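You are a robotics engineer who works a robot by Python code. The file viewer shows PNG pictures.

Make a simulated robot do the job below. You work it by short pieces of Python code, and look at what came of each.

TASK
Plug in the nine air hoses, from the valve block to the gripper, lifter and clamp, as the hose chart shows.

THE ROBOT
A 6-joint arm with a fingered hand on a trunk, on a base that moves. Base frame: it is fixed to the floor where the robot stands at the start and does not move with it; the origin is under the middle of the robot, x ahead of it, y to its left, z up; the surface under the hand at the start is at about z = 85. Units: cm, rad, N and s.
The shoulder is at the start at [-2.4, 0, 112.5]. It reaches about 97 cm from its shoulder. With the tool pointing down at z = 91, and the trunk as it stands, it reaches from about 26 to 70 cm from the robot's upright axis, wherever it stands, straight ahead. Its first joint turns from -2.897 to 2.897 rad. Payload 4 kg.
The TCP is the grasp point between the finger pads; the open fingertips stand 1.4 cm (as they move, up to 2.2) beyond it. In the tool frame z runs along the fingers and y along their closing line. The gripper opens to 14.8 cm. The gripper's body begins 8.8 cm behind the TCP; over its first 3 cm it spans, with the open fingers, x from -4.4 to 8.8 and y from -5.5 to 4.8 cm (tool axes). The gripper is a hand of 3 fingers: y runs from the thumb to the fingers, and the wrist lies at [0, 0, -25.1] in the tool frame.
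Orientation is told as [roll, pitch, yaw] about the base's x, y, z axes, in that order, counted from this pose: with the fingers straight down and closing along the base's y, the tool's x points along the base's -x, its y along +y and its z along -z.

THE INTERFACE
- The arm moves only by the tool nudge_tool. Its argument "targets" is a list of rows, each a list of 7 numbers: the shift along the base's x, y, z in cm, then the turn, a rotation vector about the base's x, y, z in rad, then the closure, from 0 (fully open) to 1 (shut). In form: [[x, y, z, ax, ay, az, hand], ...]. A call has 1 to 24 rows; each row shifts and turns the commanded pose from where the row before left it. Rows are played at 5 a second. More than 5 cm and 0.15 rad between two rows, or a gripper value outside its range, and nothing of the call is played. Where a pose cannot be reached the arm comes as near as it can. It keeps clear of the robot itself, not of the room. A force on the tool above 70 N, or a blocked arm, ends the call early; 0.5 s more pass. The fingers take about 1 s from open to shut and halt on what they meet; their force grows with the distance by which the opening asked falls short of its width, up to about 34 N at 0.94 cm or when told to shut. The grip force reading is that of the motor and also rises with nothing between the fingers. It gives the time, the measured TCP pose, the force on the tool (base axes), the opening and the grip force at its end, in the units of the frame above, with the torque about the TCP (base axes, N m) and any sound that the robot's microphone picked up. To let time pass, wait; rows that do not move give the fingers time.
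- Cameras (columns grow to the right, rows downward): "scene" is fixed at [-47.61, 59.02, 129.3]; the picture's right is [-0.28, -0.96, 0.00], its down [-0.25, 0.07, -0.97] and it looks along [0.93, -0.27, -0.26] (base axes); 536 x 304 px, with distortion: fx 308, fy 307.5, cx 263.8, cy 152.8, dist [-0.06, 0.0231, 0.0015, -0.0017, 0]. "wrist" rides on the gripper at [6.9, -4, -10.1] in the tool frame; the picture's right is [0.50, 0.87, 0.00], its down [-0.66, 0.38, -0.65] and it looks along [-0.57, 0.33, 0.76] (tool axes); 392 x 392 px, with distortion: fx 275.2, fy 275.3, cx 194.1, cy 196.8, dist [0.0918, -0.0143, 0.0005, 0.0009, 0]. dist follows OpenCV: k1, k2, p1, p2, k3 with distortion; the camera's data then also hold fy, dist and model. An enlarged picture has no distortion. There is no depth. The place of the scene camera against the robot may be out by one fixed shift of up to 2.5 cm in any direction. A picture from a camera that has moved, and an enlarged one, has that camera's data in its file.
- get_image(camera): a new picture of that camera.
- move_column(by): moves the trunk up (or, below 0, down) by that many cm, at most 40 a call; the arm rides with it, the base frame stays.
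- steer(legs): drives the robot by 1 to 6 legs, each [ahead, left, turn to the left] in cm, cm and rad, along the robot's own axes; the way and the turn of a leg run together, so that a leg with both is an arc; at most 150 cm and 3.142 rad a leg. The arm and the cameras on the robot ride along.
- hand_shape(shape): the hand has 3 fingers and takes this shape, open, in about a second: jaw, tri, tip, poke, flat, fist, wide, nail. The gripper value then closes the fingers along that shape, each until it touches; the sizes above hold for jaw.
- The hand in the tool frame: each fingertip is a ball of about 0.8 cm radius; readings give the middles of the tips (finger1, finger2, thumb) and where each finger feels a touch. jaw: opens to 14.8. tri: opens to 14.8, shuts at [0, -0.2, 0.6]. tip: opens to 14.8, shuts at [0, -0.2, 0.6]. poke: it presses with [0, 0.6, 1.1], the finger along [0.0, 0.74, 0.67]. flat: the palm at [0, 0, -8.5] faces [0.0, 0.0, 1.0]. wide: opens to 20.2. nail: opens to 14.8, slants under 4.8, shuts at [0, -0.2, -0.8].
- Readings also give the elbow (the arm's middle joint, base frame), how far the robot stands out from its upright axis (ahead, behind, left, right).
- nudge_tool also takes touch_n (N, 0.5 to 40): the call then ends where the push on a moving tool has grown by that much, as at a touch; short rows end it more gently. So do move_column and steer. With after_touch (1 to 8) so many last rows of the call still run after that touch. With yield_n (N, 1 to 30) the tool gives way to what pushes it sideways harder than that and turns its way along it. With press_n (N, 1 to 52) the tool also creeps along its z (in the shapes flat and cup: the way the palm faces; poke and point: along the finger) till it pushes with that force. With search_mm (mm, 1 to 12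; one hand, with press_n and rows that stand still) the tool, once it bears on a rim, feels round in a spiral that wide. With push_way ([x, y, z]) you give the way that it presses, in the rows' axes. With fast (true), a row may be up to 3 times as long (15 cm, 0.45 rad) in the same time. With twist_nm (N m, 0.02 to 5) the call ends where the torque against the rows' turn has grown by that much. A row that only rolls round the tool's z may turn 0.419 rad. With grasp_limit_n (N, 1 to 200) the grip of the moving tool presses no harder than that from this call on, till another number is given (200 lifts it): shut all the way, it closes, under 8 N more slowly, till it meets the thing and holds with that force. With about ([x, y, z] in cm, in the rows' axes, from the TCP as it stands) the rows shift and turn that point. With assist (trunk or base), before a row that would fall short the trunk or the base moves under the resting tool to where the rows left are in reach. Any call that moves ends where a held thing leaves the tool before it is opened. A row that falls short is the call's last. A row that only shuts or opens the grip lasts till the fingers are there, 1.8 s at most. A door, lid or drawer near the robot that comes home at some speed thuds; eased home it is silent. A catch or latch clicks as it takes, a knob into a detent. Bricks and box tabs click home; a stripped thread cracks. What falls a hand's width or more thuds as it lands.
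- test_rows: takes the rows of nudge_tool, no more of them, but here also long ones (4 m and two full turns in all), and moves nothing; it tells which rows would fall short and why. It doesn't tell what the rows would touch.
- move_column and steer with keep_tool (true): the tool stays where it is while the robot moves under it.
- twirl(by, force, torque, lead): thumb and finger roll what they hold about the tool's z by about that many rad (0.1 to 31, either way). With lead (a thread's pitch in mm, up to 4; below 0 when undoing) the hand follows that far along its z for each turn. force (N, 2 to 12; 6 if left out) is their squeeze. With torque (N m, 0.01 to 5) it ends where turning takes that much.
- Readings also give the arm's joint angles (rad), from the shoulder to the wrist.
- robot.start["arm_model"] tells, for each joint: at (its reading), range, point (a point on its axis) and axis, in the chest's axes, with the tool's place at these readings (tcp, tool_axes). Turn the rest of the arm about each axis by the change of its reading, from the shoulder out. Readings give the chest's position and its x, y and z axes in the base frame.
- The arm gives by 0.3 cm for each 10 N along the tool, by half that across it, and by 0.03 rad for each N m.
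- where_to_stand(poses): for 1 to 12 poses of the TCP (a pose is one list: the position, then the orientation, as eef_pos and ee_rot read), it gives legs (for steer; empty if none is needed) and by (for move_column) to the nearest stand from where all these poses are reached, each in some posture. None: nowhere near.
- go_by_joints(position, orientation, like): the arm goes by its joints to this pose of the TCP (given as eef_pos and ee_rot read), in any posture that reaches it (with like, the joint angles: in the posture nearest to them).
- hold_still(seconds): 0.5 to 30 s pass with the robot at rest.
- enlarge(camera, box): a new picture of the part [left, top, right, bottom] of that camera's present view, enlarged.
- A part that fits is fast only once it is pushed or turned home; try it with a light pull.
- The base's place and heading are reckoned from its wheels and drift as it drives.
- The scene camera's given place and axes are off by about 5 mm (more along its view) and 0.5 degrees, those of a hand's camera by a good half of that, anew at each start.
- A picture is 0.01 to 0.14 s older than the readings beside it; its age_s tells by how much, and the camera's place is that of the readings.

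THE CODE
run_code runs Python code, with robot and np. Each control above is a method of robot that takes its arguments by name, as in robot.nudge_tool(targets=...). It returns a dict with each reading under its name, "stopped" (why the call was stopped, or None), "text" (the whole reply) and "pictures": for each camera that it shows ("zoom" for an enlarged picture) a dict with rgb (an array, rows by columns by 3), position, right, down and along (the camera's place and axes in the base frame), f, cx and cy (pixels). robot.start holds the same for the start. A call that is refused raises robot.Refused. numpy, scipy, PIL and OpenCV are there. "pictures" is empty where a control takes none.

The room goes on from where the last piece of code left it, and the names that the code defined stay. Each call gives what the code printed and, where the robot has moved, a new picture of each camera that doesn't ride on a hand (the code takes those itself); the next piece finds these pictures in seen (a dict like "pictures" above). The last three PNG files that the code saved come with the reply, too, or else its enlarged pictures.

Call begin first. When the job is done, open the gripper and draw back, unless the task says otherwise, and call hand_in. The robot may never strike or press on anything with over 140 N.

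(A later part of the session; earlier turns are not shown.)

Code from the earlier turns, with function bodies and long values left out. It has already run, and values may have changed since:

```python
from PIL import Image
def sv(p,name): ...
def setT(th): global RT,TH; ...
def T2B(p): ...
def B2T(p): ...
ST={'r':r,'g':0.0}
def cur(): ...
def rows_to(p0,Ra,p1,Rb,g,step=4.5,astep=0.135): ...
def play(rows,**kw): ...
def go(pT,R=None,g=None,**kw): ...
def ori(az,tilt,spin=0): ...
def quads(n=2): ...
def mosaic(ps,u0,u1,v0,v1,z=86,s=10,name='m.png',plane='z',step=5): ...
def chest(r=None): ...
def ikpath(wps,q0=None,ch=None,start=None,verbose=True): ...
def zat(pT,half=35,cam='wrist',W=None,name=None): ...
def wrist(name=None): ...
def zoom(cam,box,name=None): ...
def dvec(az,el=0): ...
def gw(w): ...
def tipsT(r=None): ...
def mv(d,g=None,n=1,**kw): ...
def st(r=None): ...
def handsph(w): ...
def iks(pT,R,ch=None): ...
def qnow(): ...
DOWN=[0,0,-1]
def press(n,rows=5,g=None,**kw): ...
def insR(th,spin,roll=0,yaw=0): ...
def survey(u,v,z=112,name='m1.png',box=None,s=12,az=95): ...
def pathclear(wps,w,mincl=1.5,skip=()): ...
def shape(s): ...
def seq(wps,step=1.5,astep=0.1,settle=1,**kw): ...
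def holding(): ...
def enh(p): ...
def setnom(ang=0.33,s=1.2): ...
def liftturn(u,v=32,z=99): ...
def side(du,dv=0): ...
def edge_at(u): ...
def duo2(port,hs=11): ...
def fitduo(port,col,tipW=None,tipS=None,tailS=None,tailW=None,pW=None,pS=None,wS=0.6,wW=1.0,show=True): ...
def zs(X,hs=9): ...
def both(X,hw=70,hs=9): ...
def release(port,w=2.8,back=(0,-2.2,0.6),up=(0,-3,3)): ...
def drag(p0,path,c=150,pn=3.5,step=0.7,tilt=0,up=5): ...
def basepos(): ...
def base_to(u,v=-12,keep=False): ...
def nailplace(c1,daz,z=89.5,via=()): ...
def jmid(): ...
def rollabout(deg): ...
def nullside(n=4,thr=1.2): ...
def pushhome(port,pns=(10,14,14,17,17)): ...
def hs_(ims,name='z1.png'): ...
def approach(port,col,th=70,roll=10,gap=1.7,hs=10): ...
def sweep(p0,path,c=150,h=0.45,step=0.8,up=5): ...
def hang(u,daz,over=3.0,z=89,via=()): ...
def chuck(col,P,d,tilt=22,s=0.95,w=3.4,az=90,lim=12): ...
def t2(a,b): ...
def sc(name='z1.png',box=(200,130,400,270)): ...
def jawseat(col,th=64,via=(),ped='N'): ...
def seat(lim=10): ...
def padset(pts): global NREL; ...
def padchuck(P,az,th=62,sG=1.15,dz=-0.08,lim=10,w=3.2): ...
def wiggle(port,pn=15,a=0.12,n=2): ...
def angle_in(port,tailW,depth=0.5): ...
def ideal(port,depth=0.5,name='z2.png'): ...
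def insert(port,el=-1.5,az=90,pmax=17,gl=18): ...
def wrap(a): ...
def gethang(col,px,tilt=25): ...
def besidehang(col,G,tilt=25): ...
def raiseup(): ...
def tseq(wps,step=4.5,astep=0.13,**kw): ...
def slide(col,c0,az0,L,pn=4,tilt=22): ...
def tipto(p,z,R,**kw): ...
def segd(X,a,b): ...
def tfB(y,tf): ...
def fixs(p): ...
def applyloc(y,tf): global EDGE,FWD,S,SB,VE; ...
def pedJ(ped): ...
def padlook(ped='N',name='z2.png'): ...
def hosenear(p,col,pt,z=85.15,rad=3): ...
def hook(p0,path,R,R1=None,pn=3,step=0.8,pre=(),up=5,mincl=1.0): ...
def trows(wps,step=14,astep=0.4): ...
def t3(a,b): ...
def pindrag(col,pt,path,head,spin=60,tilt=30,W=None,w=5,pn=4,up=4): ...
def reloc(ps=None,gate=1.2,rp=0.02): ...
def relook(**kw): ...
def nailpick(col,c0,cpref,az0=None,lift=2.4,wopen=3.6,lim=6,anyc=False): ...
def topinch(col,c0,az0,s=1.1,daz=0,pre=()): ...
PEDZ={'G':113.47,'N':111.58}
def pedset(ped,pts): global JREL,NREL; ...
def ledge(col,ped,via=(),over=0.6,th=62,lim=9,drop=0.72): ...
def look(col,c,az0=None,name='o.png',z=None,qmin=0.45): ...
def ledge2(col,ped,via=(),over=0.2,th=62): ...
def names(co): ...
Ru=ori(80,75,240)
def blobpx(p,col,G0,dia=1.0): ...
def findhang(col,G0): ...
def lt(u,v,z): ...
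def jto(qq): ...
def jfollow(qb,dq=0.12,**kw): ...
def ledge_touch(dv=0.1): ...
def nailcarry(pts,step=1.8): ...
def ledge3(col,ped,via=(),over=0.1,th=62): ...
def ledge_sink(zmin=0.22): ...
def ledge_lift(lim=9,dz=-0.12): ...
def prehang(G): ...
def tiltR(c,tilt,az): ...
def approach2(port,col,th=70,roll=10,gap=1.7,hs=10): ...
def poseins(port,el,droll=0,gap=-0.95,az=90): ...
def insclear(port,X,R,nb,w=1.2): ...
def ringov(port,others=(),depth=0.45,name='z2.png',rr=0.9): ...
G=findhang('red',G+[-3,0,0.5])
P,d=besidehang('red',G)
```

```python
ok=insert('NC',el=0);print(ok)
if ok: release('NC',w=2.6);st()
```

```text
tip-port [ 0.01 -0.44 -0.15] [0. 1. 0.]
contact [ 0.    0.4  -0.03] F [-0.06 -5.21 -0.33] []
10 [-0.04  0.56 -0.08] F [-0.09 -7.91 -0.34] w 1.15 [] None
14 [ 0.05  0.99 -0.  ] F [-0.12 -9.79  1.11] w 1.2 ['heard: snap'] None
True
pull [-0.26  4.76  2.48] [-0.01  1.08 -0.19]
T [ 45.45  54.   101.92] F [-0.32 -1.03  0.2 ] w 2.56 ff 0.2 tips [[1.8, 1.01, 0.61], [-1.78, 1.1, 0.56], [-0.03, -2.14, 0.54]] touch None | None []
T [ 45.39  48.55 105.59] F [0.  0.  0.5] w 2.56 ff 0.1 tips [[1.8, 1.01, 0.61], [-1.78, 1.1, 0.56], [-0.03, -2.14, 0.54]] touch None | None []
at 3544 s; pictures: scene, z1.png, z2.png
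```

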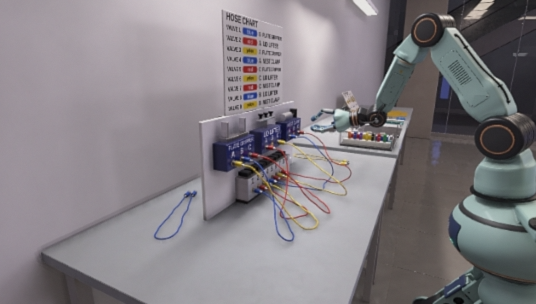

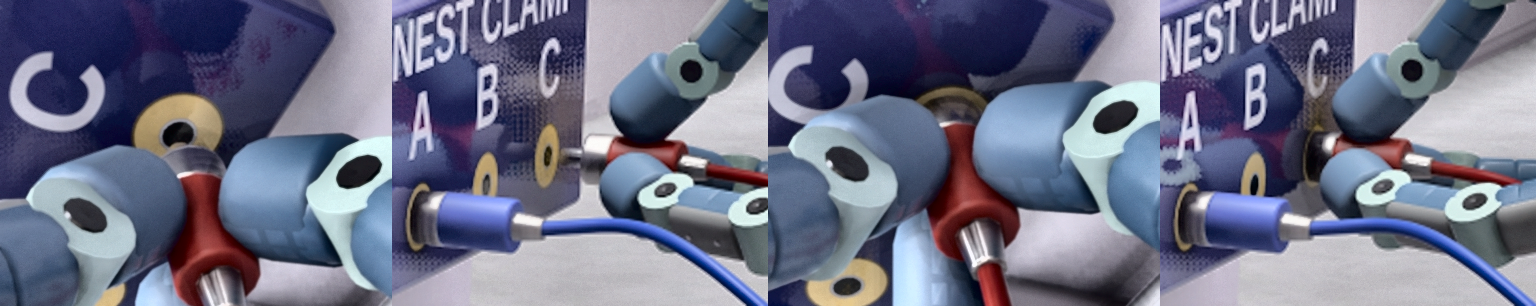

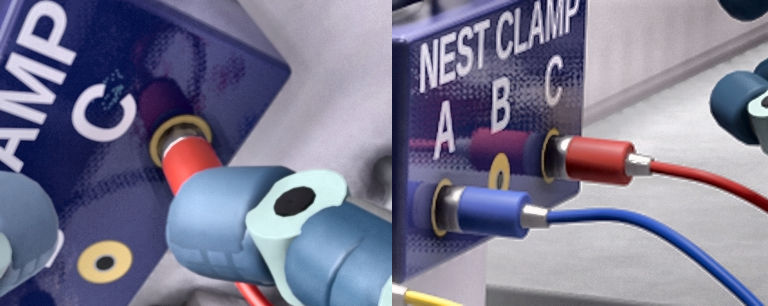

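```python
r=mv([0,-4,8],n=4);r=tseq([(np.array([42,36,118.]),ori(90,55,230))],settle=0);base_to(-38,-9.5)
r=tseq([(np.array([-24,52,108.]),ori(85,42,180))],settle=1);mv([0,0,0],g=0,n=4);print(qnow())
Q=quads();mosaic(Q,-46,10,45,90,z=85.3,s=12,name='m1.png');sv(wrist(),'w.png');sc('s1.png',[130,160,250,260])
```

```text
base [-38.52  -9.14] 0.93 None
[0.33 0.29 0.   1.77 0.69 0.28 1.31]
at 3557 s; pictures: scene, m1.png, w.png, s1.png
```

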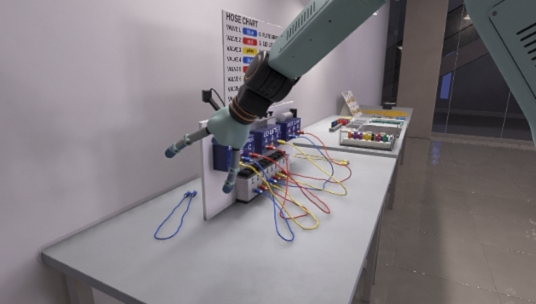

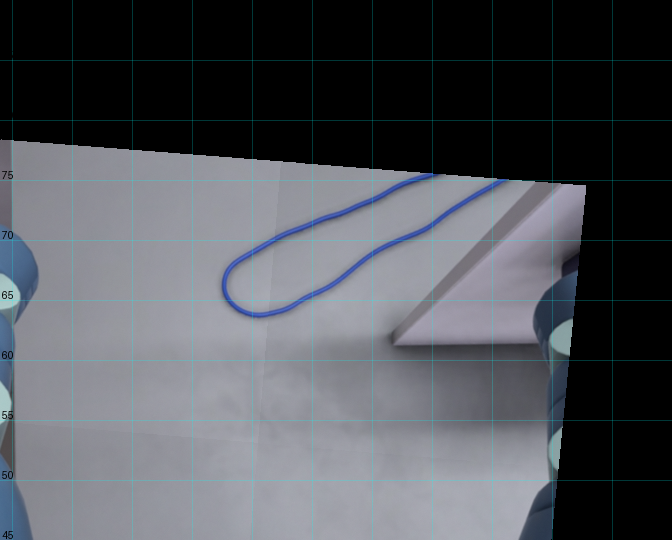

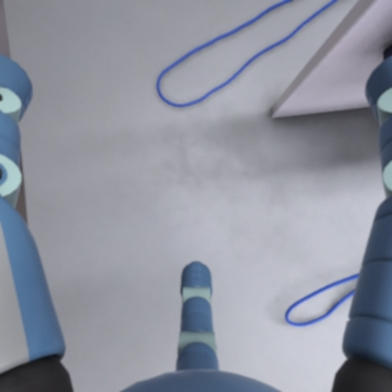

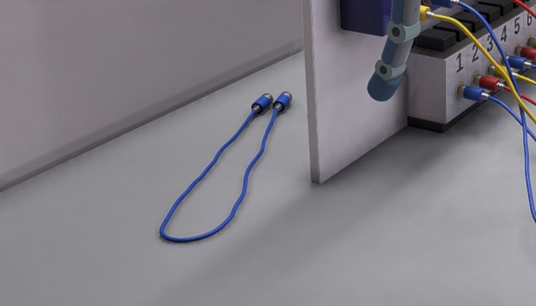

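```python
base_to(-33,-9.5)
R=ori(92,32,180);wps=[(np.array([-23,62,96.]),R)];print(ikpath(wps+[(np.array([-22.5,67,88.]),R),(np.array([-28,48,88.]),R),(np.array([-28,27,88.]),R)]));print(pathclear(wps+[(np.array([-22.5,67,88.]),R)],5))
```

```text
base [-33.49  -9.62] 0.929 None
  q [0.22 0.72 0.   1.27 0.3  0.48 1.66] margin 0.86 err 0.000 minq6 0.29 elbow [-28.46  18.   132.41] wrist [-22.53  48.72 117.26]
  q [0.21 0.98 0.   0.98 0.28 0.5  1.7 ] margin 0.86 err 0.000 minq6 0.29 elbow [-27.7   22.52 123.51] wrist [-22.03  53.72 109.26]
  q [0.16 0.55 0.   1.92 1.83 0.1  0.14] margin 0.65 err 0.000 minq6 0.10 elbow [-30.61  14.26 137.2 ] wrist [-27.54  34.72 109.26]
  q [ 0.25  0.29  0.    2.6   2.78  0.46 -0.91] margin -0.03 err 0.000 minq6 0.10 elbow [-30.31   6.59 143.17] wrist [-27.54  13.72 109.26]
(array([ 0.25,  0.29,  0.  ,  2.6 ,  2.78,  0.46, -0.91]), np.float64(-0.03037474138323404), np.float64(9.35887019126551e-05), np.float64(0.10396205060299558))
(3.64, 'panel', 'pip')
at 3558 s; pictures: scene
```

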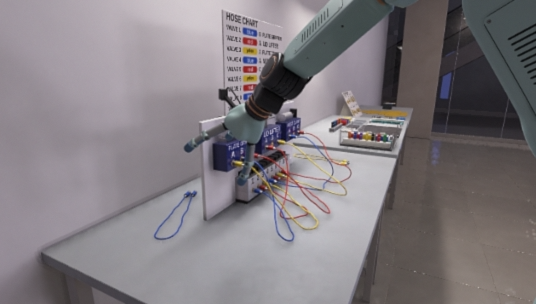

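```python
for t,hd in ((15,92),(18,100),(20,110)):
    R=ori(hd,t,180);wps=[(np.array([-24,60,98.]),R),(np.array([-22.5,67,87.5]),R),(np.array([-28,48,87.5]),R),(np.array([-28,27,87.5]),R)]
    print(t,hd,ikpath(wps,verbose=False),iks(*wps[1])[:1])
    try: print(pathclear(wps,5))
    except Exception as e: print(e)
```

```text
15 92 (array([ 0.2 ,  2.32,  0.  , -1.97,  0.12,  2.39,  2.  ]), np.float64(-2.0075362554388745), np.float64(0.06709189124614193), np.float64(0.3782162784798348)) []
path: (4.51, 'panel', 'pip') margin 0.17 err 0.048 q [0.2  0.28 0.   2.39 0.92 0.1  1.  ]
18 100 (array([ 0.24,  2.34,  0.  , -2.  ,  0.21,  2.36,  1.89]), np.float64(-2.036505035788981), np.float64(0.01614686208477651), np.float64(0.37314196051188825)) []
path: (3.47, 'panel', 'wrist') margin 0.14 err 0.016 q [0.24 0.28 0.   2.42 1.6  0.15 0.15]
20 110 (array([ 0.3 ,  0.29,  0.  ,  2.43,  1.63,  0.24, -0.09]), np.float64(0.14021544858642043), np.float64(0.032619527178198056), np.float64(0.22923061694001742)) []
path: (2.05, 'panel', 'wrist') margin -2.04 err 0.012 q [ 0.3   2.35  0.   -2.    0.33  2.33  1.76]
at 3558 s; pictures: none, as the robot has not moved
```

```python
def pindrag2(col,pt,path,head,tilt,W,w=5,pn=4,up=4,spin=180):
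    H,ha=hosenear(W,col,np.array(pt,float));R=ori(head,tilt,spin);C,rad,nm=handsph(w);Xr=(C@R.T@RT)[[0,5,10]];k=Xr[:,2].argmin();tip=C[[0,5,10]][k]
    X=np.r_[H+dvec(head)[:2]*0.2,86.15]-Xr[k];print(H,ha,k)
    wps=[(np.r_[q[0],q[1],86.0]-B2T(ori(q[2],q[3],spin)@tip),ori(q[2],q[3],spin)) for q in path];print(pathclear([(X+[0,0,1.6],R),(X,R)]+wps,w))
    r=go(X+[0,0,1.6],R,g=gw(w),step=3,astep=0.12,settle=2)
    e=np.r_[H+dvec(head)[:2]*0.2,0]-tipsT()[k]*[1,1,0]
    r=mv(e+[0,0,-0.9],n=2);r=mv([0,0,-1.3],n=4,touch_n=2.5);r=press(pn,rows=3);print(tipsT()[k],r.get('touch'));a=wrist()['rgb']
    rows=[];p0,Ra=T2B(np.r_[H,86.0]-B2T(R@tip)),R
    for pT,Rb in wps: rows+=rows_to(p0,Ra,T2B(pT),Rb,ST['g'],0.8,0.03);p0,Ra=T2B(pT),Rb
    r=play(rows,press_n=pn,push_way=DOWN);st();hs_([a,wrist()['rgb']],'z1.png')
    if up: mv([0,0,up],n=2)
shape('tri');mv([0,0,0],g=gw(5),n=3);R=ori(92,32,180);r=tseq([(np.array([-23.5,62,96.]),R)],settle=2);W=wrist()
pindrag2('blue',(-22.5,64.2),[(-26,58,94,30),(-28,45,100,22),(-27,24,105,17)],92,32,W)
survey(-24,32,z=112,box=(-48,5,14,70),az=92)
```

```text
[-22.48  64.1 ] 19.659498413478673 1
(4.6, 'panel', 'pip')
STOPPED stopped in row 4: the force on the tool changed by as much as was asked; the commanded pose now lies on the row's line, as far along as the tool got
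[-22.52  64.53  85.85] None
T [-27.82  27.03  87.62] F [-0.04  1.64  3.9 ] w 5.09 ff 0.1 tips [[2.81, 1.57, 0.56], [-2.89, 1.71, 0.55], [0.06, -3.24, 0.57]] touch None | None []
blue [(-19.1, 50.29), (-18.74, 47.06)]
red []
yellow []
at 3581 s; pictures: scene, z1.png, m1.png
```

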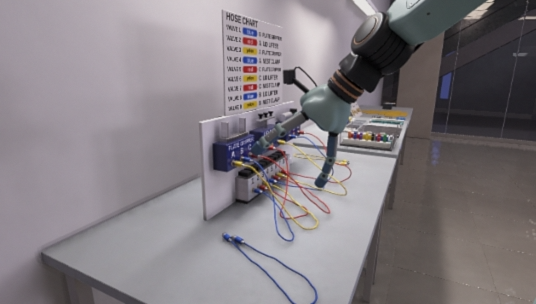

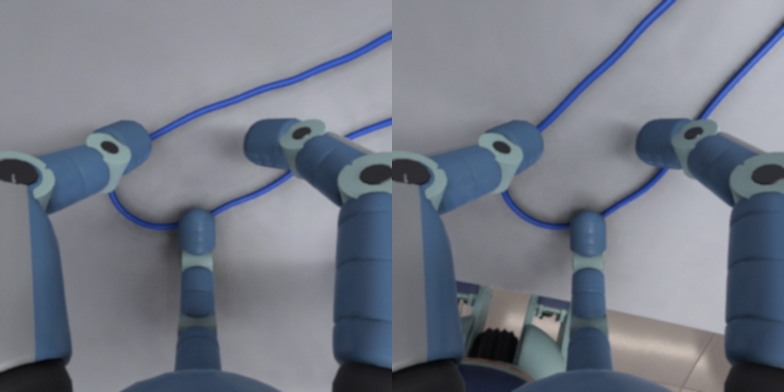

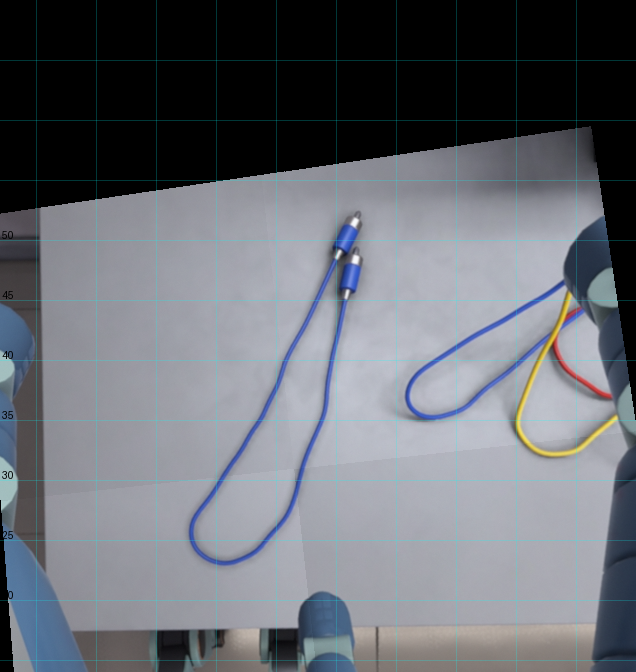

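```python
base_to(-43,-9.5)
mv([0,0,0],g=gw(5),n=3);R=ori(100,26,180);r=tseq([(np.array([-23,45,96.]),R)],settle=2);W=wrist()
pindrag2('blue',(-21.6,45.3),[(-25,46,100,26),(-29,46.5,100,26)],100,26,W)
survey(-24,32,z=110,box=(-48,5,14,70),az=92)
```

```text
base [-43.01  -9.41] 0.926 None
[-21.5   45.25] 64.12029569755353 1
(10.55, 'G', 'pip')
STOPPED stopped in row 4: the force on the tool changed by as much as was asked; the commanded pose now lies on the row's line, as far along as the tool got
[-21.72  45.39  86.13] None
T [-29.46  49.06  88.11] F [ 1.86 -1.19  4.6 ] w 4.93 ff 0.1 tips [[2.83, 1.63, 0.61], [-2.82, 1.74, 0.57], [-0.04, -3.32, 0.58]] touch None | None []
blue [(-27.6, 51.25), (-18.9, 46.95)]
red []
yellow []
at 3597 s; pictures: scene, z1.png, m1.png
```

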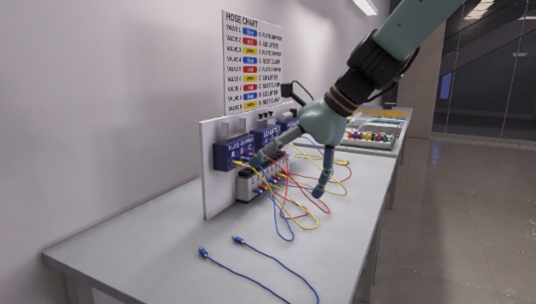

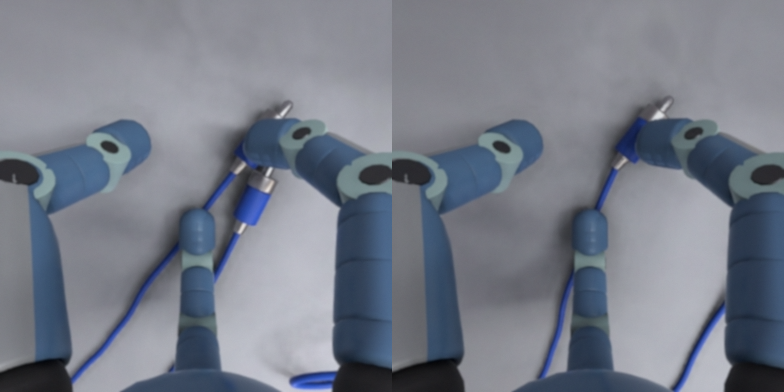

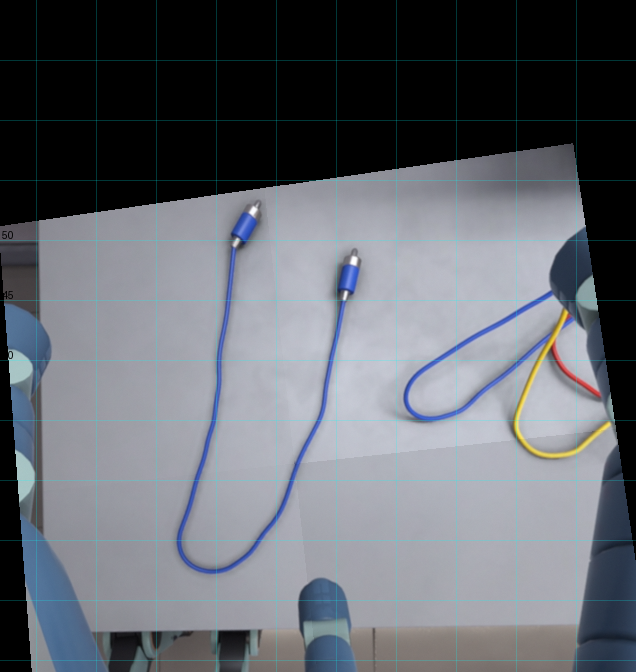

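```python
base_to(-53,-9.5);mv([0,0,0],g=gw(5),n=3)
r=tseq([(np.array([-9,44,118.]),ori(90,60,240))],settle=1);padlook('G');print(qnow(),chest()[0],pedJ('G'))
```

```text
base [-52.03  -9.76] 0.928 None
[0.95 0.63 0.   1.22 1.4  0.87 1.46] [-50.32  20.73 111.27] [ -5.58  58.18 113.47]
at 3608 s; pictures: scene, z2.png
```

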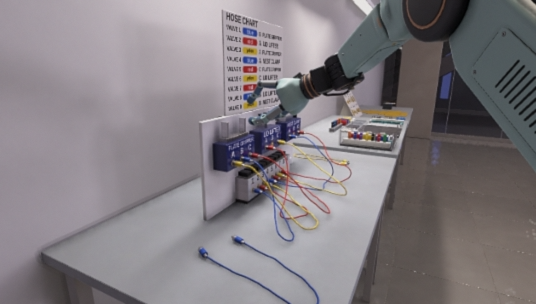

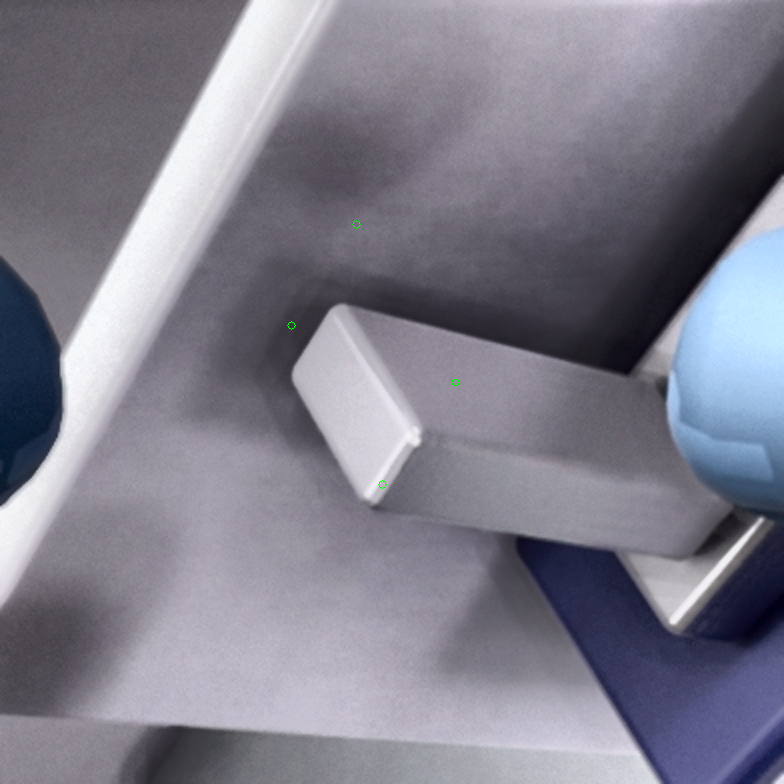

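```python
PEDZ['G']=113.32;pedset('G',[(369,507),(424,433),(291,377),(341,301)])
r=tseq([(np.array([-19,42,104.]),ori(82,50,238)),(np.array([-19.5,42,95.]),ori(80,45,235))],settle=2)
P,az=look('blue',(-18.9,47),78,name=None,z=85.68);print(qnow());sv(wrist(),'w.png')
c=(P+dvec(az))[:2];topinch('blue',c,az,s=0.75);print(ST['ss'],qnow())
for lim in (4.5,6): r=mv([0,0,0],n=3,grasp_limit_n=lim);st()
Image.fromarray(both(B2T(cur()[0]),hw=66,hs=6)).save('z2.png')
```

```text
[[ -6.56  57.76 113.32]
 [ -5.63  57.74 113.32]
 [ -6.61  59.64 113.32]
 [ -5.66  59.63 113.32]] shift [-0.54 -0.03 -0.15]
plug blue [-18.89  45.95  85.68] az 78.0 q 0.90
[0.73 0.52 0.   1.92 1.89 0.45 0.83]
(array([0.67, 0.72, 0.  , 1.87, 2.45, 0.67, 0.41]), np.float64(0.4079361434899931), np.float64(9.876146251349182e-05), np.float64(0.49934157623619535))
plug blue [-19.01  45.87  85.65] az 78.6 q 0.94
STOPPED stopped in row 6: the force on the tool changed by as much as was asked; the commanded pose now lies on the row's line, as far along as the tool got
touch z [86.03 86.01 88.83] [[2.24, 1.92, 1.09], [-2.21, 1.8, 1.12], None]
tips z [85.83 85.75 88.02] [[1.76, 1.47, 1.08], [-1.99, 1.57, 1.12], None]
T [-19.02  46.37  86.56] F [0.25 0.77 4.01] w 1.74 ff 2.8 tips [[1.34, 0.46, 0.47], [-1.54, 0.36, 0.52], [0.01, -1.38, 0.51]] touch [[0.75, 0.61, 0.62], [-2.87, 2.02, -0.37], None] | None []
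tips z [85.93 85.96 87.44] s 0.6795305748656822
T [-18.84  46.48  87.44] F [ 0.04  0.42 -0.3 ] w 1.78 ff 2.8 tips [[1.21, 0.6, 0.43], [-1.55, 0.59, 0.52], [0.01, -1.38, 0.51]] touch [[0.7, 0.67, 0.48], [-0.84, 0.82, 0.59], None] | None []
tips z [86.71 86.65]
0.6795305748656822 [0.67 0.77 0.   1.86 2.49 0.69 0.36]
T [-18.83  46.49  87.41] F [0.03 0.2  0.05] w 1.75 ff 4.4 tips [[1.33, 0.53, 0.5], [-1.55, 0.59, 0.52], [0.04, -1.23, 0.32]] touch [[0.54, 0.62, 0.55], [-0.83, 0.63, 0.55], None] | None []
T [-18.83  46.49  87.41] F [-0.18 -0.56 -0.04] w 1.74 ff 5.9 tips [[1.15, 0.52, 0.4], [-1.39, 0.52, 0.45], [-0.01, -1.11, 0.33]] touch [[0.64, 0.54, 0.48], [-0.81, 0.6, 0.48], None] | None []
at 3629 s; pictures: scene, w.png, z1.png, z2.png
```

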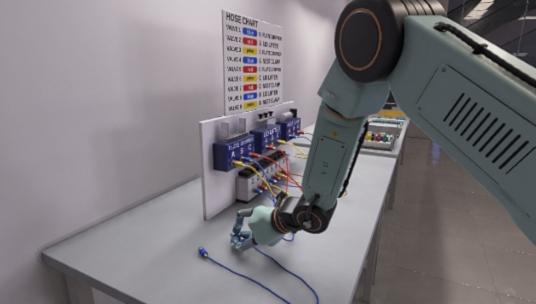

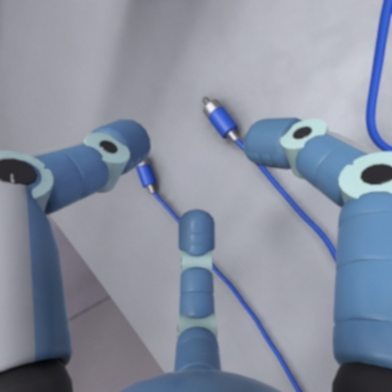

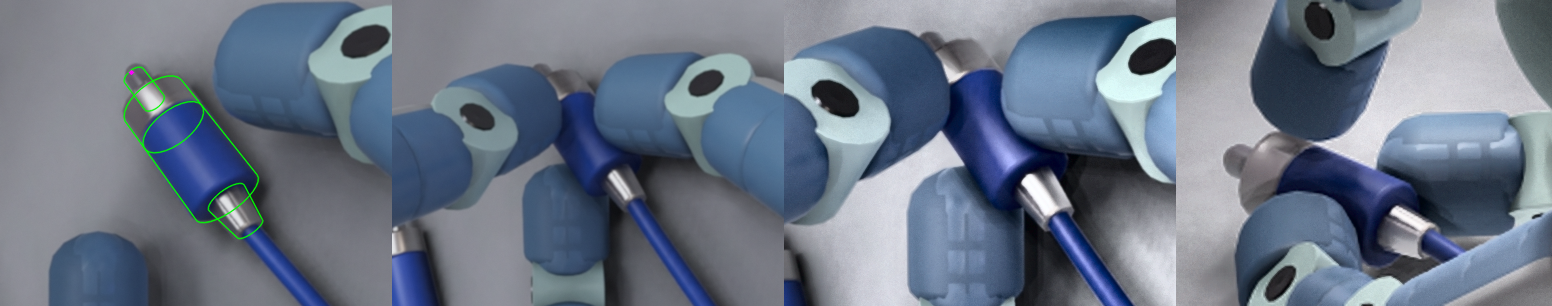

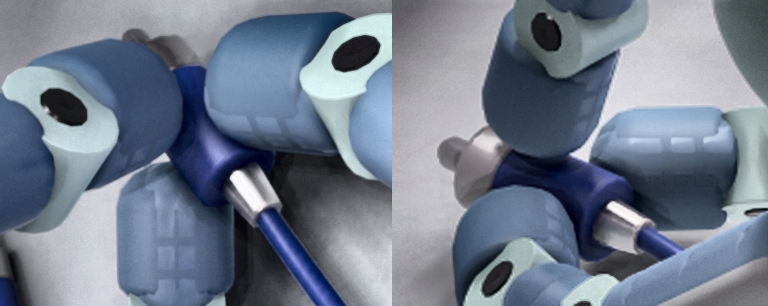

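```python
for p_,R in [(np.array([-19,48,97.]),ori(82,58,240)),(np.array([-20,51,112.]),ori(88,60,240)),(np.array([-17,52,124.]),ori(90,62,240)),(np.array([-7,52,121.]),ori(90,62,240))]:
    pathclear([(p_,R)],2,mincl=1);r=seq([(p_,R)],step=1.8,astep=0.08,settle=0);st()
    if not holding(): raise Exception('lost')
ST['ss']=0.7;ledge3('blue','G',over=0.0);ledge_touch(0.0);sc('s1.png',[170,100,330,280])
```

```text
T [-19.09  47.73  97.26] F [ 0.2  -0.09  0.5 ] w 1.74 ff 6.3 tips [[1.15, 0.52, 0.4], [-1.39, 0.52, 0.45], [-0.01, -1.11, 0.33]] touch [[0.62, 0.62, 0.51], [-0.8, 0.65, 0.43], None] | None []
T [-19.93  51.31 111.85] F [-0.06  0.08 -0.4 ] w 1.74 ff 5.6 tips [[1.15, 0.52, 0.4], [-1.39, 0.52, 0.45], [-0.01, -1.11, 0.33]] touch [[0.6, 0.57, 0.52], [-0.75, 0.57, 0.48], None] | None []
T [-16.93  51.8  124.  ] F [ 0.16  0.13 -0.2 ] w 1.74 ff 5.7 tips [[1.15, 0.52, 0.4], [-1.39, 0.52, 0.45], [-0.01, -1.11, 0.33]] touch [[0.53, 0.66, 0.46], [-0.78, 0.64, 0.51], None] | None []
T [ -7.07  52.21 120.74] F [-0.03  0.36 -0.4 ] w 1.74 ff 5.8 tips [[1.15, 0.52, 0.4], [-1.39, 0.52, 0.45], [-0.01, -1.11, 0.33]] touch [[0.55, 0.61, 0.54], [-0.83, 0.59, 0.46], None] | None []
T [ -6.01  58.48 116.05] F [ 0.39 -0.08 -0.25] w 1.74 ff 6.2 tips [[1.21, 0.41, 0.36], [-1.39, 0.52, 0.45], [-0.01, -1.11, 0.33]] touch [[0.64, 0.62, 0.53], [-0.79, 0.57, 0.63], None] | None []
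tips-M [[ 1.31 -0.19  2.08]
 [-1.29 -0.18  1.94]
 [ 0.09  0.49  3.44]]
[-0.13 -0.08  1.92] Fz -0.1 1.74
[ 0.02 -0.02  1.83] Fz -0.5 1.74
[-0.03 -0.02  1.54] Fz -0.1 1.74
[0.01 0.12 1.39] Fz 0.1 1.74
[ 0.04 -0.01  1.14] Fz -0.1 1.74
[ 0.17 -0.03  1.07] Fz -0.2 1.74
[-0.08 -0.12  0.9 ] Fz 0.9 1.74
[-0.04  0.14  0.94] Fz 2.6 1.71
T [ -6.05  58.46 114.78] F [-0.96 -0.53  2.58] w 1.71 ff 5.8 tips [[1.21, 0.41, 0.36], [-1.42, 0.38, 0.35], [-0.01, -1.11, 0.33]] touch [[0.54, 0.47, 0.49], [-0.91, 0.52, 0.45], [-0.01, -0.47, 0.68]] | None []
at 3645 s; pictures: scene, z2.png, s1.png
```

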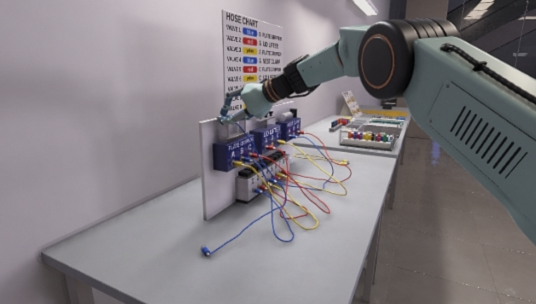

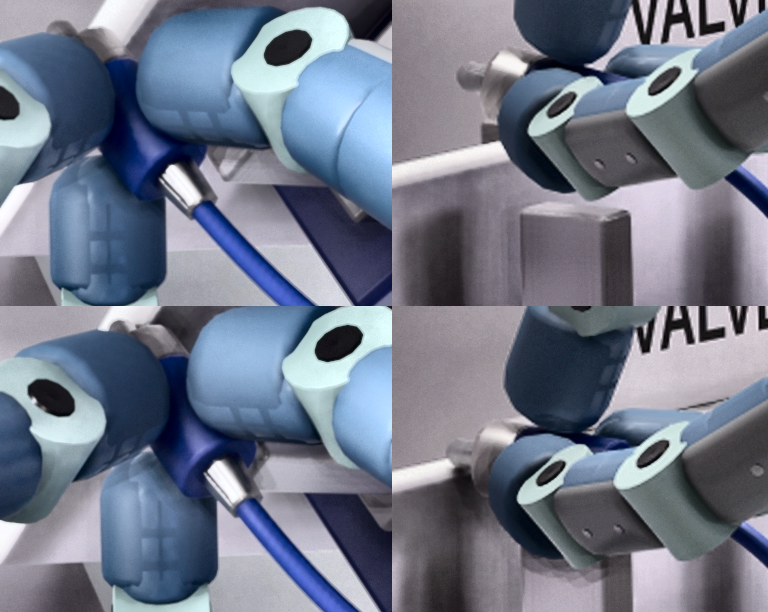

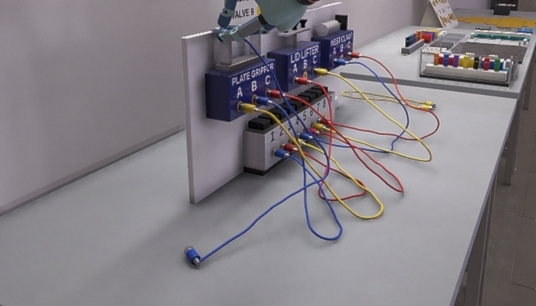

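```python
ledge_sink(zmin=0.1);ft=np.array(ST['r']['fingertips']);print('gap',ft[0,0]-ft[1,0])
```

```text
T [ -5.95  58.39 114.54] F [ 0.05 -0.08  1.51] w 1.72 ff 2.7 tips [[1.31, 0.57, 0.49], [-1.47, 0.54, 0.51], [-0.03, -1.35, 0.41]] touch [[0.59, 0.58, 0.37], [-0.8, 0.5, 0.47], [0.02, -0.78, 0.8]] | None []
[[ 1.47  0.11  0.49]
 [-1.31  0.12  0.5 ]
 [ 0.13  0.93  2.22]] [ 0.05 -0.08  1.51]
[-0.04 -0.04  0.45] F [0.08 0.45 1.8 ] 1.72 [[1.31, 0.57, 0.49], [-1.47, 0.54, 0.51], [0.04, -1.36, 0.47]] [True, True, True]
[ 0.01 -0.05  0.32] F [-0.15  0.03  2.82] 1.79 [[1.31, 0.57, 0.49], [-1.4, 0.63, 0.53], [-0.05, -1.44, 0.5]] [True, True, True]
[ 0.13 -0.03  0.14] F [ 0.05 -0.67  4.19] 1.79 [[1.31, 0.57, 0.49], [-1.4, 0.63, 0.53], [-0.04, -1.56, 0.54]] [True, True, True]
[ 0.16 -0.02  0.11] F [ 0.03 -1.85  5.28] 1.79 [[1.31, 0.57, 0.49], [-1.4, 0.63, 0.53], [0.0, -1.58, 0.6]] [True, True, True]
[-0.05 -0.07 -0.04] F [ 0.71 -1.75  6.68] 1.77 [[1.31, 0.57, 0.49], [-1.4, 0.63, 0.53], [0.03, -1.72, 0.61]] [True, True, True]
gap 2.71
at 3650 s; pictures: scene, z2.png
```

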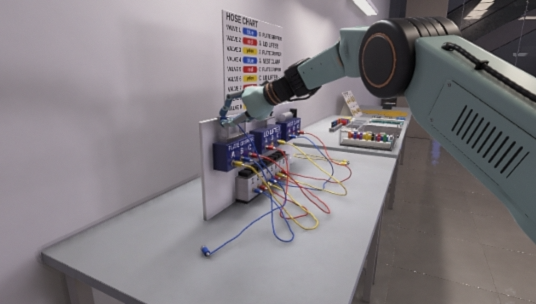

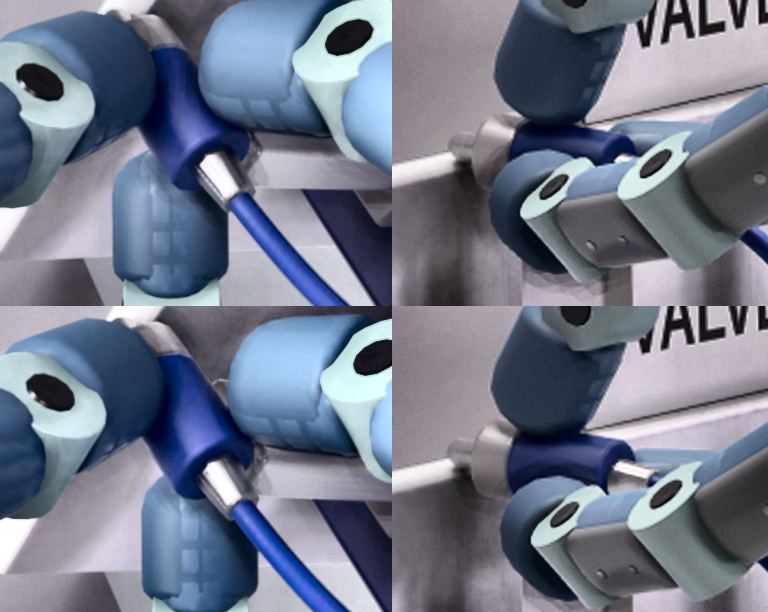

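```python
M=ST['M'];J=ST['J']
r=mv([0,0,0.1],n=1,g=1.0,grasp_limit_n=4)
for k in range(6):
    r=play([list(T2B([0,-0.22,0]))+[0,0,0,1.0]]+[[0,0,0,0,0,0,1.0]]*2);ft=np.array(r['fingertips']);print(tipsT()[:2].mean(0)-M,'F',B2T(r['mean force']),'gap %.2f'%(ft[0,0]-ft[1,0]),r['fingertips'],r['stopped'])
    if not holding() or ft[0,0]-ft[1,0]<2.38: break
st();hs_([both(J+[0,-0.5,0.9],hw=66,hs=7)],'z2.png')
```

```text
[-0.02 -0.03  0.14] F [ 0.41 -0.19  6.06] gap 2.64 [[1.31, 0.33, 0.45], [-1.33, 0.47, 0.55], [0.03, -1.7, 0.6]] None
[ 0.05 -0.19  0.19] F [0.69 1.53 5.82] gap 2.64 [[1.31, 0.33, 0.45], [-1.33, 0.47, 0.55], [-0.04, -1.87, 0.55]] None
[-0.02 -0.48  0.34] F [0.33 1.   6.04] gap 2.64 [[1.31, 0.33, 0.45], [-1.33, 0.47, 0.55], [-0.04, -1.87, 0.55]] None
[ 0.06 -0.58  0.17] F [-0.34  2.19  4.99] gap 2.64 [[1.31, 0.33, 0.45], [-1.33, 0.47, 0.55], [-0.04, -1.87, 0.55]] None
[-0.07 -0.98  0.15] F [0.52 1.55 4.68] gap 2.64 [[1.31, 0.33, 0.45], [-1.33, 0.47, 0.55], [-0.04, -1.87, 0.55]] None
[-0.02 -1.13  0.13] F [-0.83  1.9   5.14] gap 2.64 [[1.31, 0.33, 0.45], [-1.33, 0.47, 0.55], [-0.04, -1.87, 0.55]] None
T [ -6.12  57.07 114.04] F [-0.83  1.9   5.14] w 1.68 ff 4.1 tips [[1.31, 0.33, 0.45], [-1.33, 0.47, 0.55], [-0.04, -1.87, 0.55]] touch [[0.63, 0.19, 0.42], [-0.77, 0.16, 0.38], [0.04, -1.28, 0.93]] | None []
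at 3654 s; pictures: scene, z2.png
```

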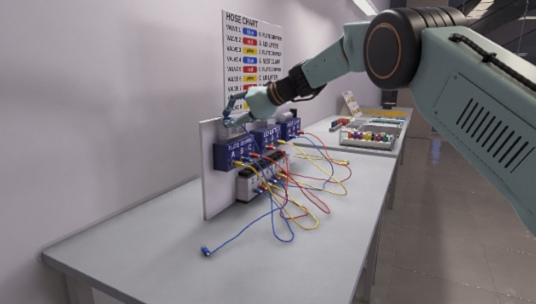

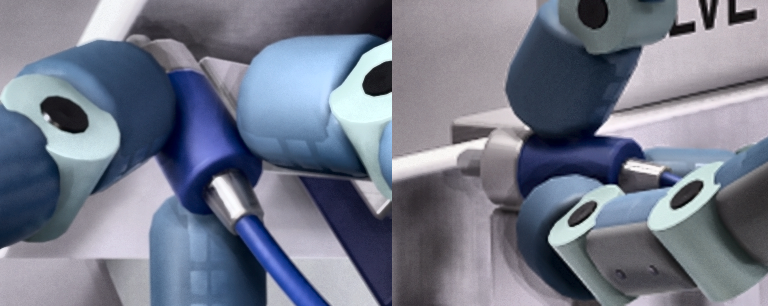

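```python
r=mv([0,0,0.12],n=1);r=mv([0,1.15,0],n=6);r=mv([0,0,0],n=2);st();print(tipsT()-M);a=both(J+[0,0,0.9],hw=66,hs=7)
zc=J[2]+1.0;dz=zc-B2T(cur()[0])[2];print('dz',dz)
r=mv([0,0,0],n=1,g=gw(2.15));X=B2T(cur()[0]);r=go(np.array([M[0],X[1],zc]),settle=2);st();print(tipsT()-M)
Image.fromarray(np.vstack([a,both(J+[0,0,0.9],hw=66,hs=7)]).astype(np.uint8)).save('z2.png')
```

```text
T [ -6.12  58.02 114.32] F [ 0.14 -3.21  5.71] w 1.75 ff 3.8 tips [[1.31, 0.33, 0.45], [-1.33, 0.47, 0.55], [-0.03, -1.53, 0.49]] touch [[0.7, 0.16, 0.4], [-0.68, 0.35, 0.42], [0.04, -0.97, 0.68]] | None []
[[ 1.3  -0.18  0.5 ]
 [-1.34 -0.18  0.33]
 [-0.05  0.71  2.13]]
dz 0.0
T [ -6.15  58.06 114.18] F [ 0.51 -0.91  3.22] w 2.05 ff 0.0 tips [[1.54, 0.64, 0.58], [-1.39, 0.75, 0.43], [0.06, -1.69, 0.57]] touch [None, None, [0.07, -1.18, 0.72]] | None []
[[ 1.5  -0.17  0.02]
 [-1.42 -0.37 -0.  ]
 [ 0.02  0.9   2.09]]
at 3660 s; pictures: scene, z2.png
```

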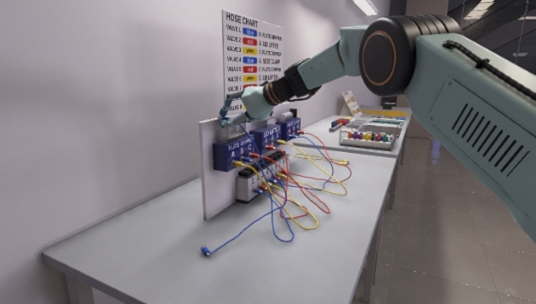

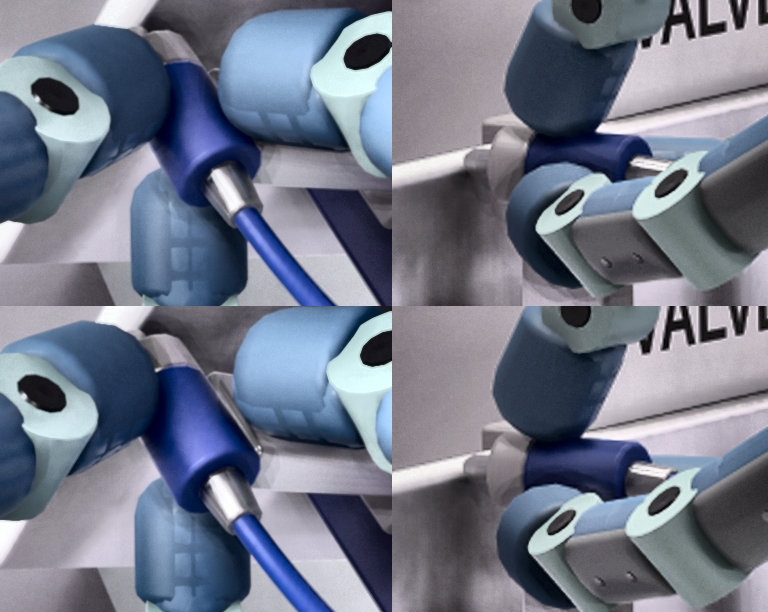

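```python
r=mv([0,-1.15,0],n=6);r=mv([0,0,-0.1],n=1);r=mv([0,0,0],n=2);st();print(tipsT()-M);a=both(J+[0,-0.6,0.9],hw=66,hs=7)
r=mv([0,0,0],n=6,g=1.0,grasp_limit_n=6);st();print(tipsT()-M);ft=np.array(r['fingertips']);print('gap',ft[0,0]-ft[1,0])
Image.fromarray(np.vstack([a,both(J+[0,-0.6,0.9],hw=66,hs=7)]).astype(np.uint8)).save('z2.png')
```

```text
T [ -6.24  57.08 114.22] F [0.14 1.36 5.12] w 2.0 ff 0.0 tips [[1.54, 0.64, 0.58], [-1.39, 0.75, 0.43], [0.06, -1.69, 0.57]] touch [None, None, [0.1, -1.34, 0.85]] | None []
[[ 1.41 -1.14  0.06]
 [-1.52 -1.35  0.04]
 [-0.08 -0.08  2.13]]
T [ -6.33  57.08 113.95] F [-0.05  0.4   1.68] w 1.51 ff 5.0 tips [[1.03, 0.63, 0.6], [-0.89, 0.5, 0.55], [0.0, -1.98, 0.51]] touch [[0.8, 0.14, 0.59], [-0.4, 0.1, 0.47], [-0.01, -1.38, 0.81]] | None []
[[ 0.81 -1.13 -0.21]
 [-1.11 -1.13 -0.07]
 [-0.22 -0.    2.14]]
gap 1.92
at 3664 s; pictures: scene, z2.png
```

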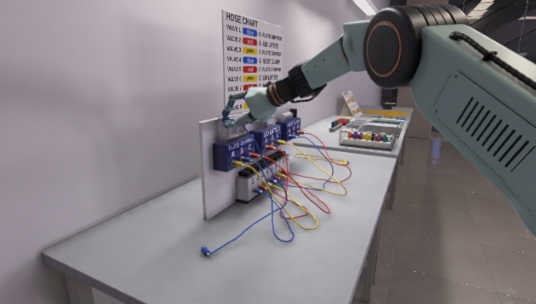

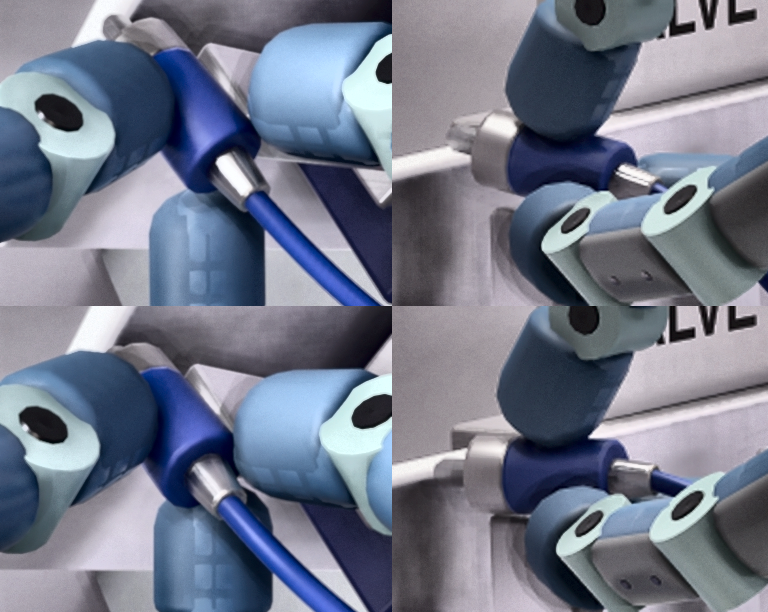

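```python
r=mv([0,0.2,0.12],n=2);r=mv([0,0,0],n=2,g=gw(2.15));st()
Tn=tipsT()[2].copy();print('thumb',Tn-M);th_=np.array(ST['r']['fingertips'])[2]
wps=[(Tn-B2T(ori(90,t,240)@th_)+[0,0,-0.05],ori(90,t,240)) for t in (66,70,74)];print(ikpath(wps,verbose=False))
r=seq(wps,step=0.3,astep=0.03,settle=2);st();print(tipsT()-M);hs_([both(J+[0,-0.6,0.9],hw=66,hs=7)],'z2.png')
```

```text
T [ -6.22  57.18 113.95] F [-0.36 -0.65  0.1 ] w 2.04 ff 0.0 tips [[1.31, 0.67, 0.56], [-1.12, 0.6, 0.63], [0.01, -2.27, 0.61]] touch None | None []
thumb [-0.11  0.32  2.35]
(array([0.84, 0.81, 0.  , 1.06, 1.68, 0.81, 1.28]), np.float64(0.9410922289029648), np.float64(6.07099111578776e-05), np.float64(0.7828628072088701))
T [ -6.28  57.58 113.58] F [-0.42  0.09  0.72] w 2.14 ff 0.1 tips [[1.31, 0.67, 0.56], [-1.11, 0.63, 0.55], [0.01, -2.27, 0.61]] touch [None, [-0.53, 0.6, 0.51], [-0.02, -1.68, 0.83]] | None []
[[ 1.14 -0.52 -0.55]
 [-1.28 -0.52 -0.49]
 [-0.14  0.35  2.27]]
at 3668 s; pictures: scene, z2.png
```

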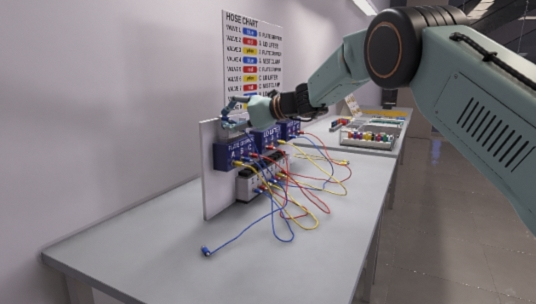

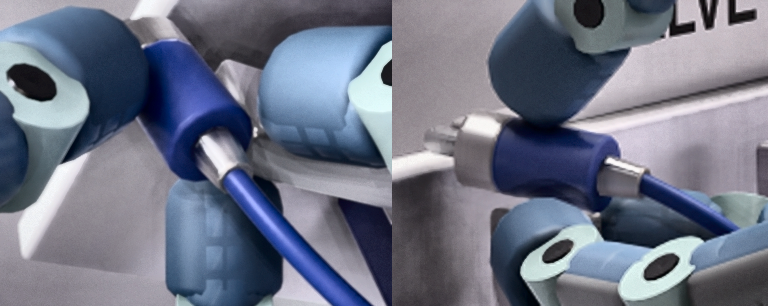

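```python
g_=ST['g'];r=play([list(T2B(d_))+[0,0,0,g_] for d_ in ([0.05,0.15,0.25],[0.03,0.4,0.15],[0,0,0.12],[0,0,0])]);print(tipsT()-M,r.get('touch'));a=both(J+[0,0,0.9],hw=66,hs=7)
r=mv([0,0,0],n=6,g=1.0,grasp_limit_n=4);st();print(tipsT()-M);ft=np.array(r['fingertips']);print('gap',ft[0,0]-ft[1,0])
Image.fromarray(np.vstack([a,both(J+[0,0,0.9],hw=66,hs=7)]).astype(np.uint8)).save('z2.png')
```

```text
[[ 1.23  0.18  0.11]
 [-1.26  0.21  0.12]
 [-0.09  0.93  2.88]] [None, [-0.43, 0.69, 0.66], None]
T [ -6.13  58.27 114.24] F [-0.57 -0.23  0.15] w 1.48 ff 4.2 tips [[1.0, 0.62, 0.61], [-1.18, 0.66, 0.57], [0.03, -1.8, 0.66]] touch [[0.41, 0.66, 0.53], [-0.58, 0.54, 0.62], [-0.06, -1.19, 0.83]] | None []
[[ 0.98  0.22  0.15]
 [-1.2   0.17  0.13]
 [ 0.02  0.95  2.46]]
gap 2.1799999999999997
at 3671 s; pictures: scene, z2.png
```

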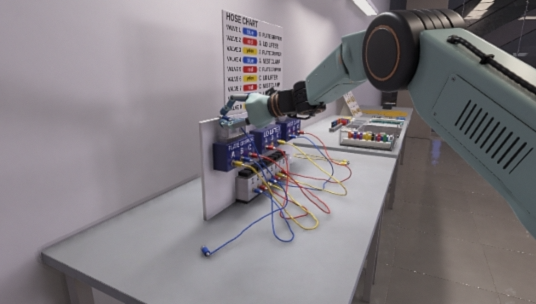

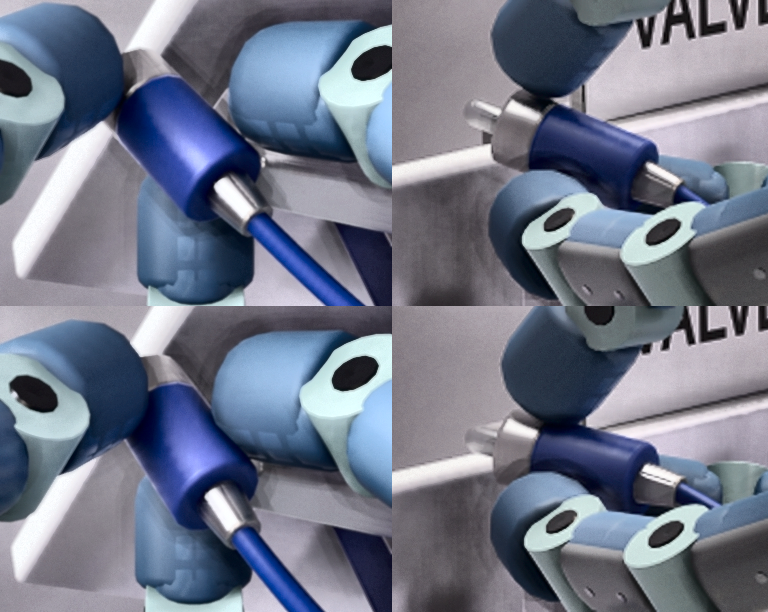

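```python
r=mv([0,0,0.15],n=3,grasp_limit_n=6);st();r=mv([0,0,0.5],n=4);r=mv([0,0,0],n=3);st();print(tipsT()-M);ft=np.array(r['fingertips']);print('gap',ft[0,0]-ft[1,0])
Z1=zat(J+[0,0,1.5],66);Z2=zs(J+[0,0,1.5],7);hs_([both(J+[0,0,1.3],hw=66,hs=7)],'z2.png')
```

```text
T [ -6.17  58.16 114.35] F [-0.02  0.5  -0.4 ] w 1.51 ff 4.8 tips [[1.04, 0.65, 0.49], [-1.18, 0.66, 0.57], [0.03, -1.8, 0.66]] touch [[0.53, 0.49, 0.39], [-0.73, 0.35, 0.62], [-0.03, -1.19, 0.81]] | None []
T [ -5.98  58.13 114.76] F [ 0.08 -0.35 -0.24] w 1.4 ff 4.2 tips [[1.0, 0.71, 0.5], [-0.9, 0.63, 0.57], [0.03, -1.8, 0.66]] touch [[0.5, 0.35, 0.34], [-0.61, 0.18, 0.48], [-0.07, -1.22, 0.86]] | None []
[[ 1.13 -0.04  0.61]
 [-0.77  0.05  0.68]
 [ 0.18  0.82  2.98]]
gap 1.9
at 3673 s; pictures: scene, z2.png
```

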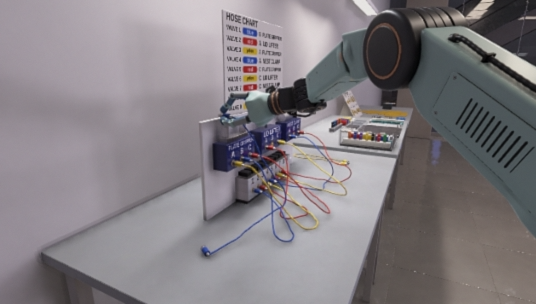

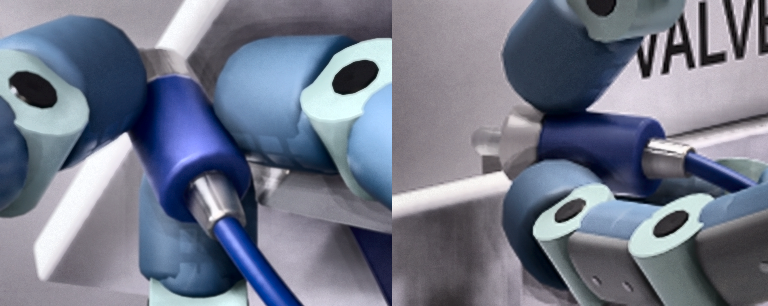

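```python
ST['hd']=np.array([0,-np.sin(0.25),np.cos(0.25)]);ST['hp']=np.array([0,-0.3,0.55])-ST['hd']*1.35
r=mv([0,-0.5,0.8],n=3,grasp_limit_n=7);r=mv([0,-5,1.5],n=5);st()
ims=[]
for p_,R in [(np.array([-9,48,125.]),ori(88,74,240)),(np.array([-13,46,134.]),Ru),(np.array([-17,45,141.]),Ru)]:
    pathclear([(p_,R)],2,mincl=1);r=seq([(p_,R)],step=1.0,astep=0.06,settle=2);st();ims.append(zoom('scene',[170,120,360,280])['rgb'][:,60:476])
    if not holding(): break
hs_(ims,'z1.png')
```

```text
T [ -5.92  52.61 117.08] F [ 0.36  0.03 -0.1 ] w 1.48 ff 4.6 tips [[0.98, 0.69, 0.56], [-0.87, 0.46, 0.51], [0.03, -1.8, 0.66]] touch [[0.53, 0.18, 0.42], [-0.56, 0.06, 0.56], [-0.06, -1.24, 0.73]] | None []
T [ -9.15  47.84 125.21] F [ 0.07  0.04 -0.31] w 1.61 ff 5.5 tips [[1.03, 0.54, 0.43], [-0.87, 0.46, 0.51], [-0.07, -1.81, 0.51]] touch [[0.51, 0.05, 0.36], [-0.53, 0.02, 0.42], [0.05, -1.3, 0.71]] | None []
T [-13.02  45.96 133.77] F [ 0.05 -0.43 -0.59] w 1.53 ff 4.6 tips [[1.03, 0.54, 0.43], [-0.87, 0.46, 0.51], [-0.07, -1.81, 0.51]] touch [[0.45, 0.26, 0.35], [-0.6, 0.08, 0.49], [-0.11, -1.26, 0.73]] | None []
T [-16.89  45.2  140.9 ] F [-0.65  0.2  -0.72] w 1.52 ff 4.4 tips [[1.03, 0.54, 0.43], [-1.02, 0.47, 0.57], [-0.07, -1.81, 0.51]] touch [[0.54, 0.02, 0.46], [-0.58, 0.1, 0.53], [-0.18, -1.17, 0.68]] | None []
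at 3683 s; pictures: scene, z1.png
```

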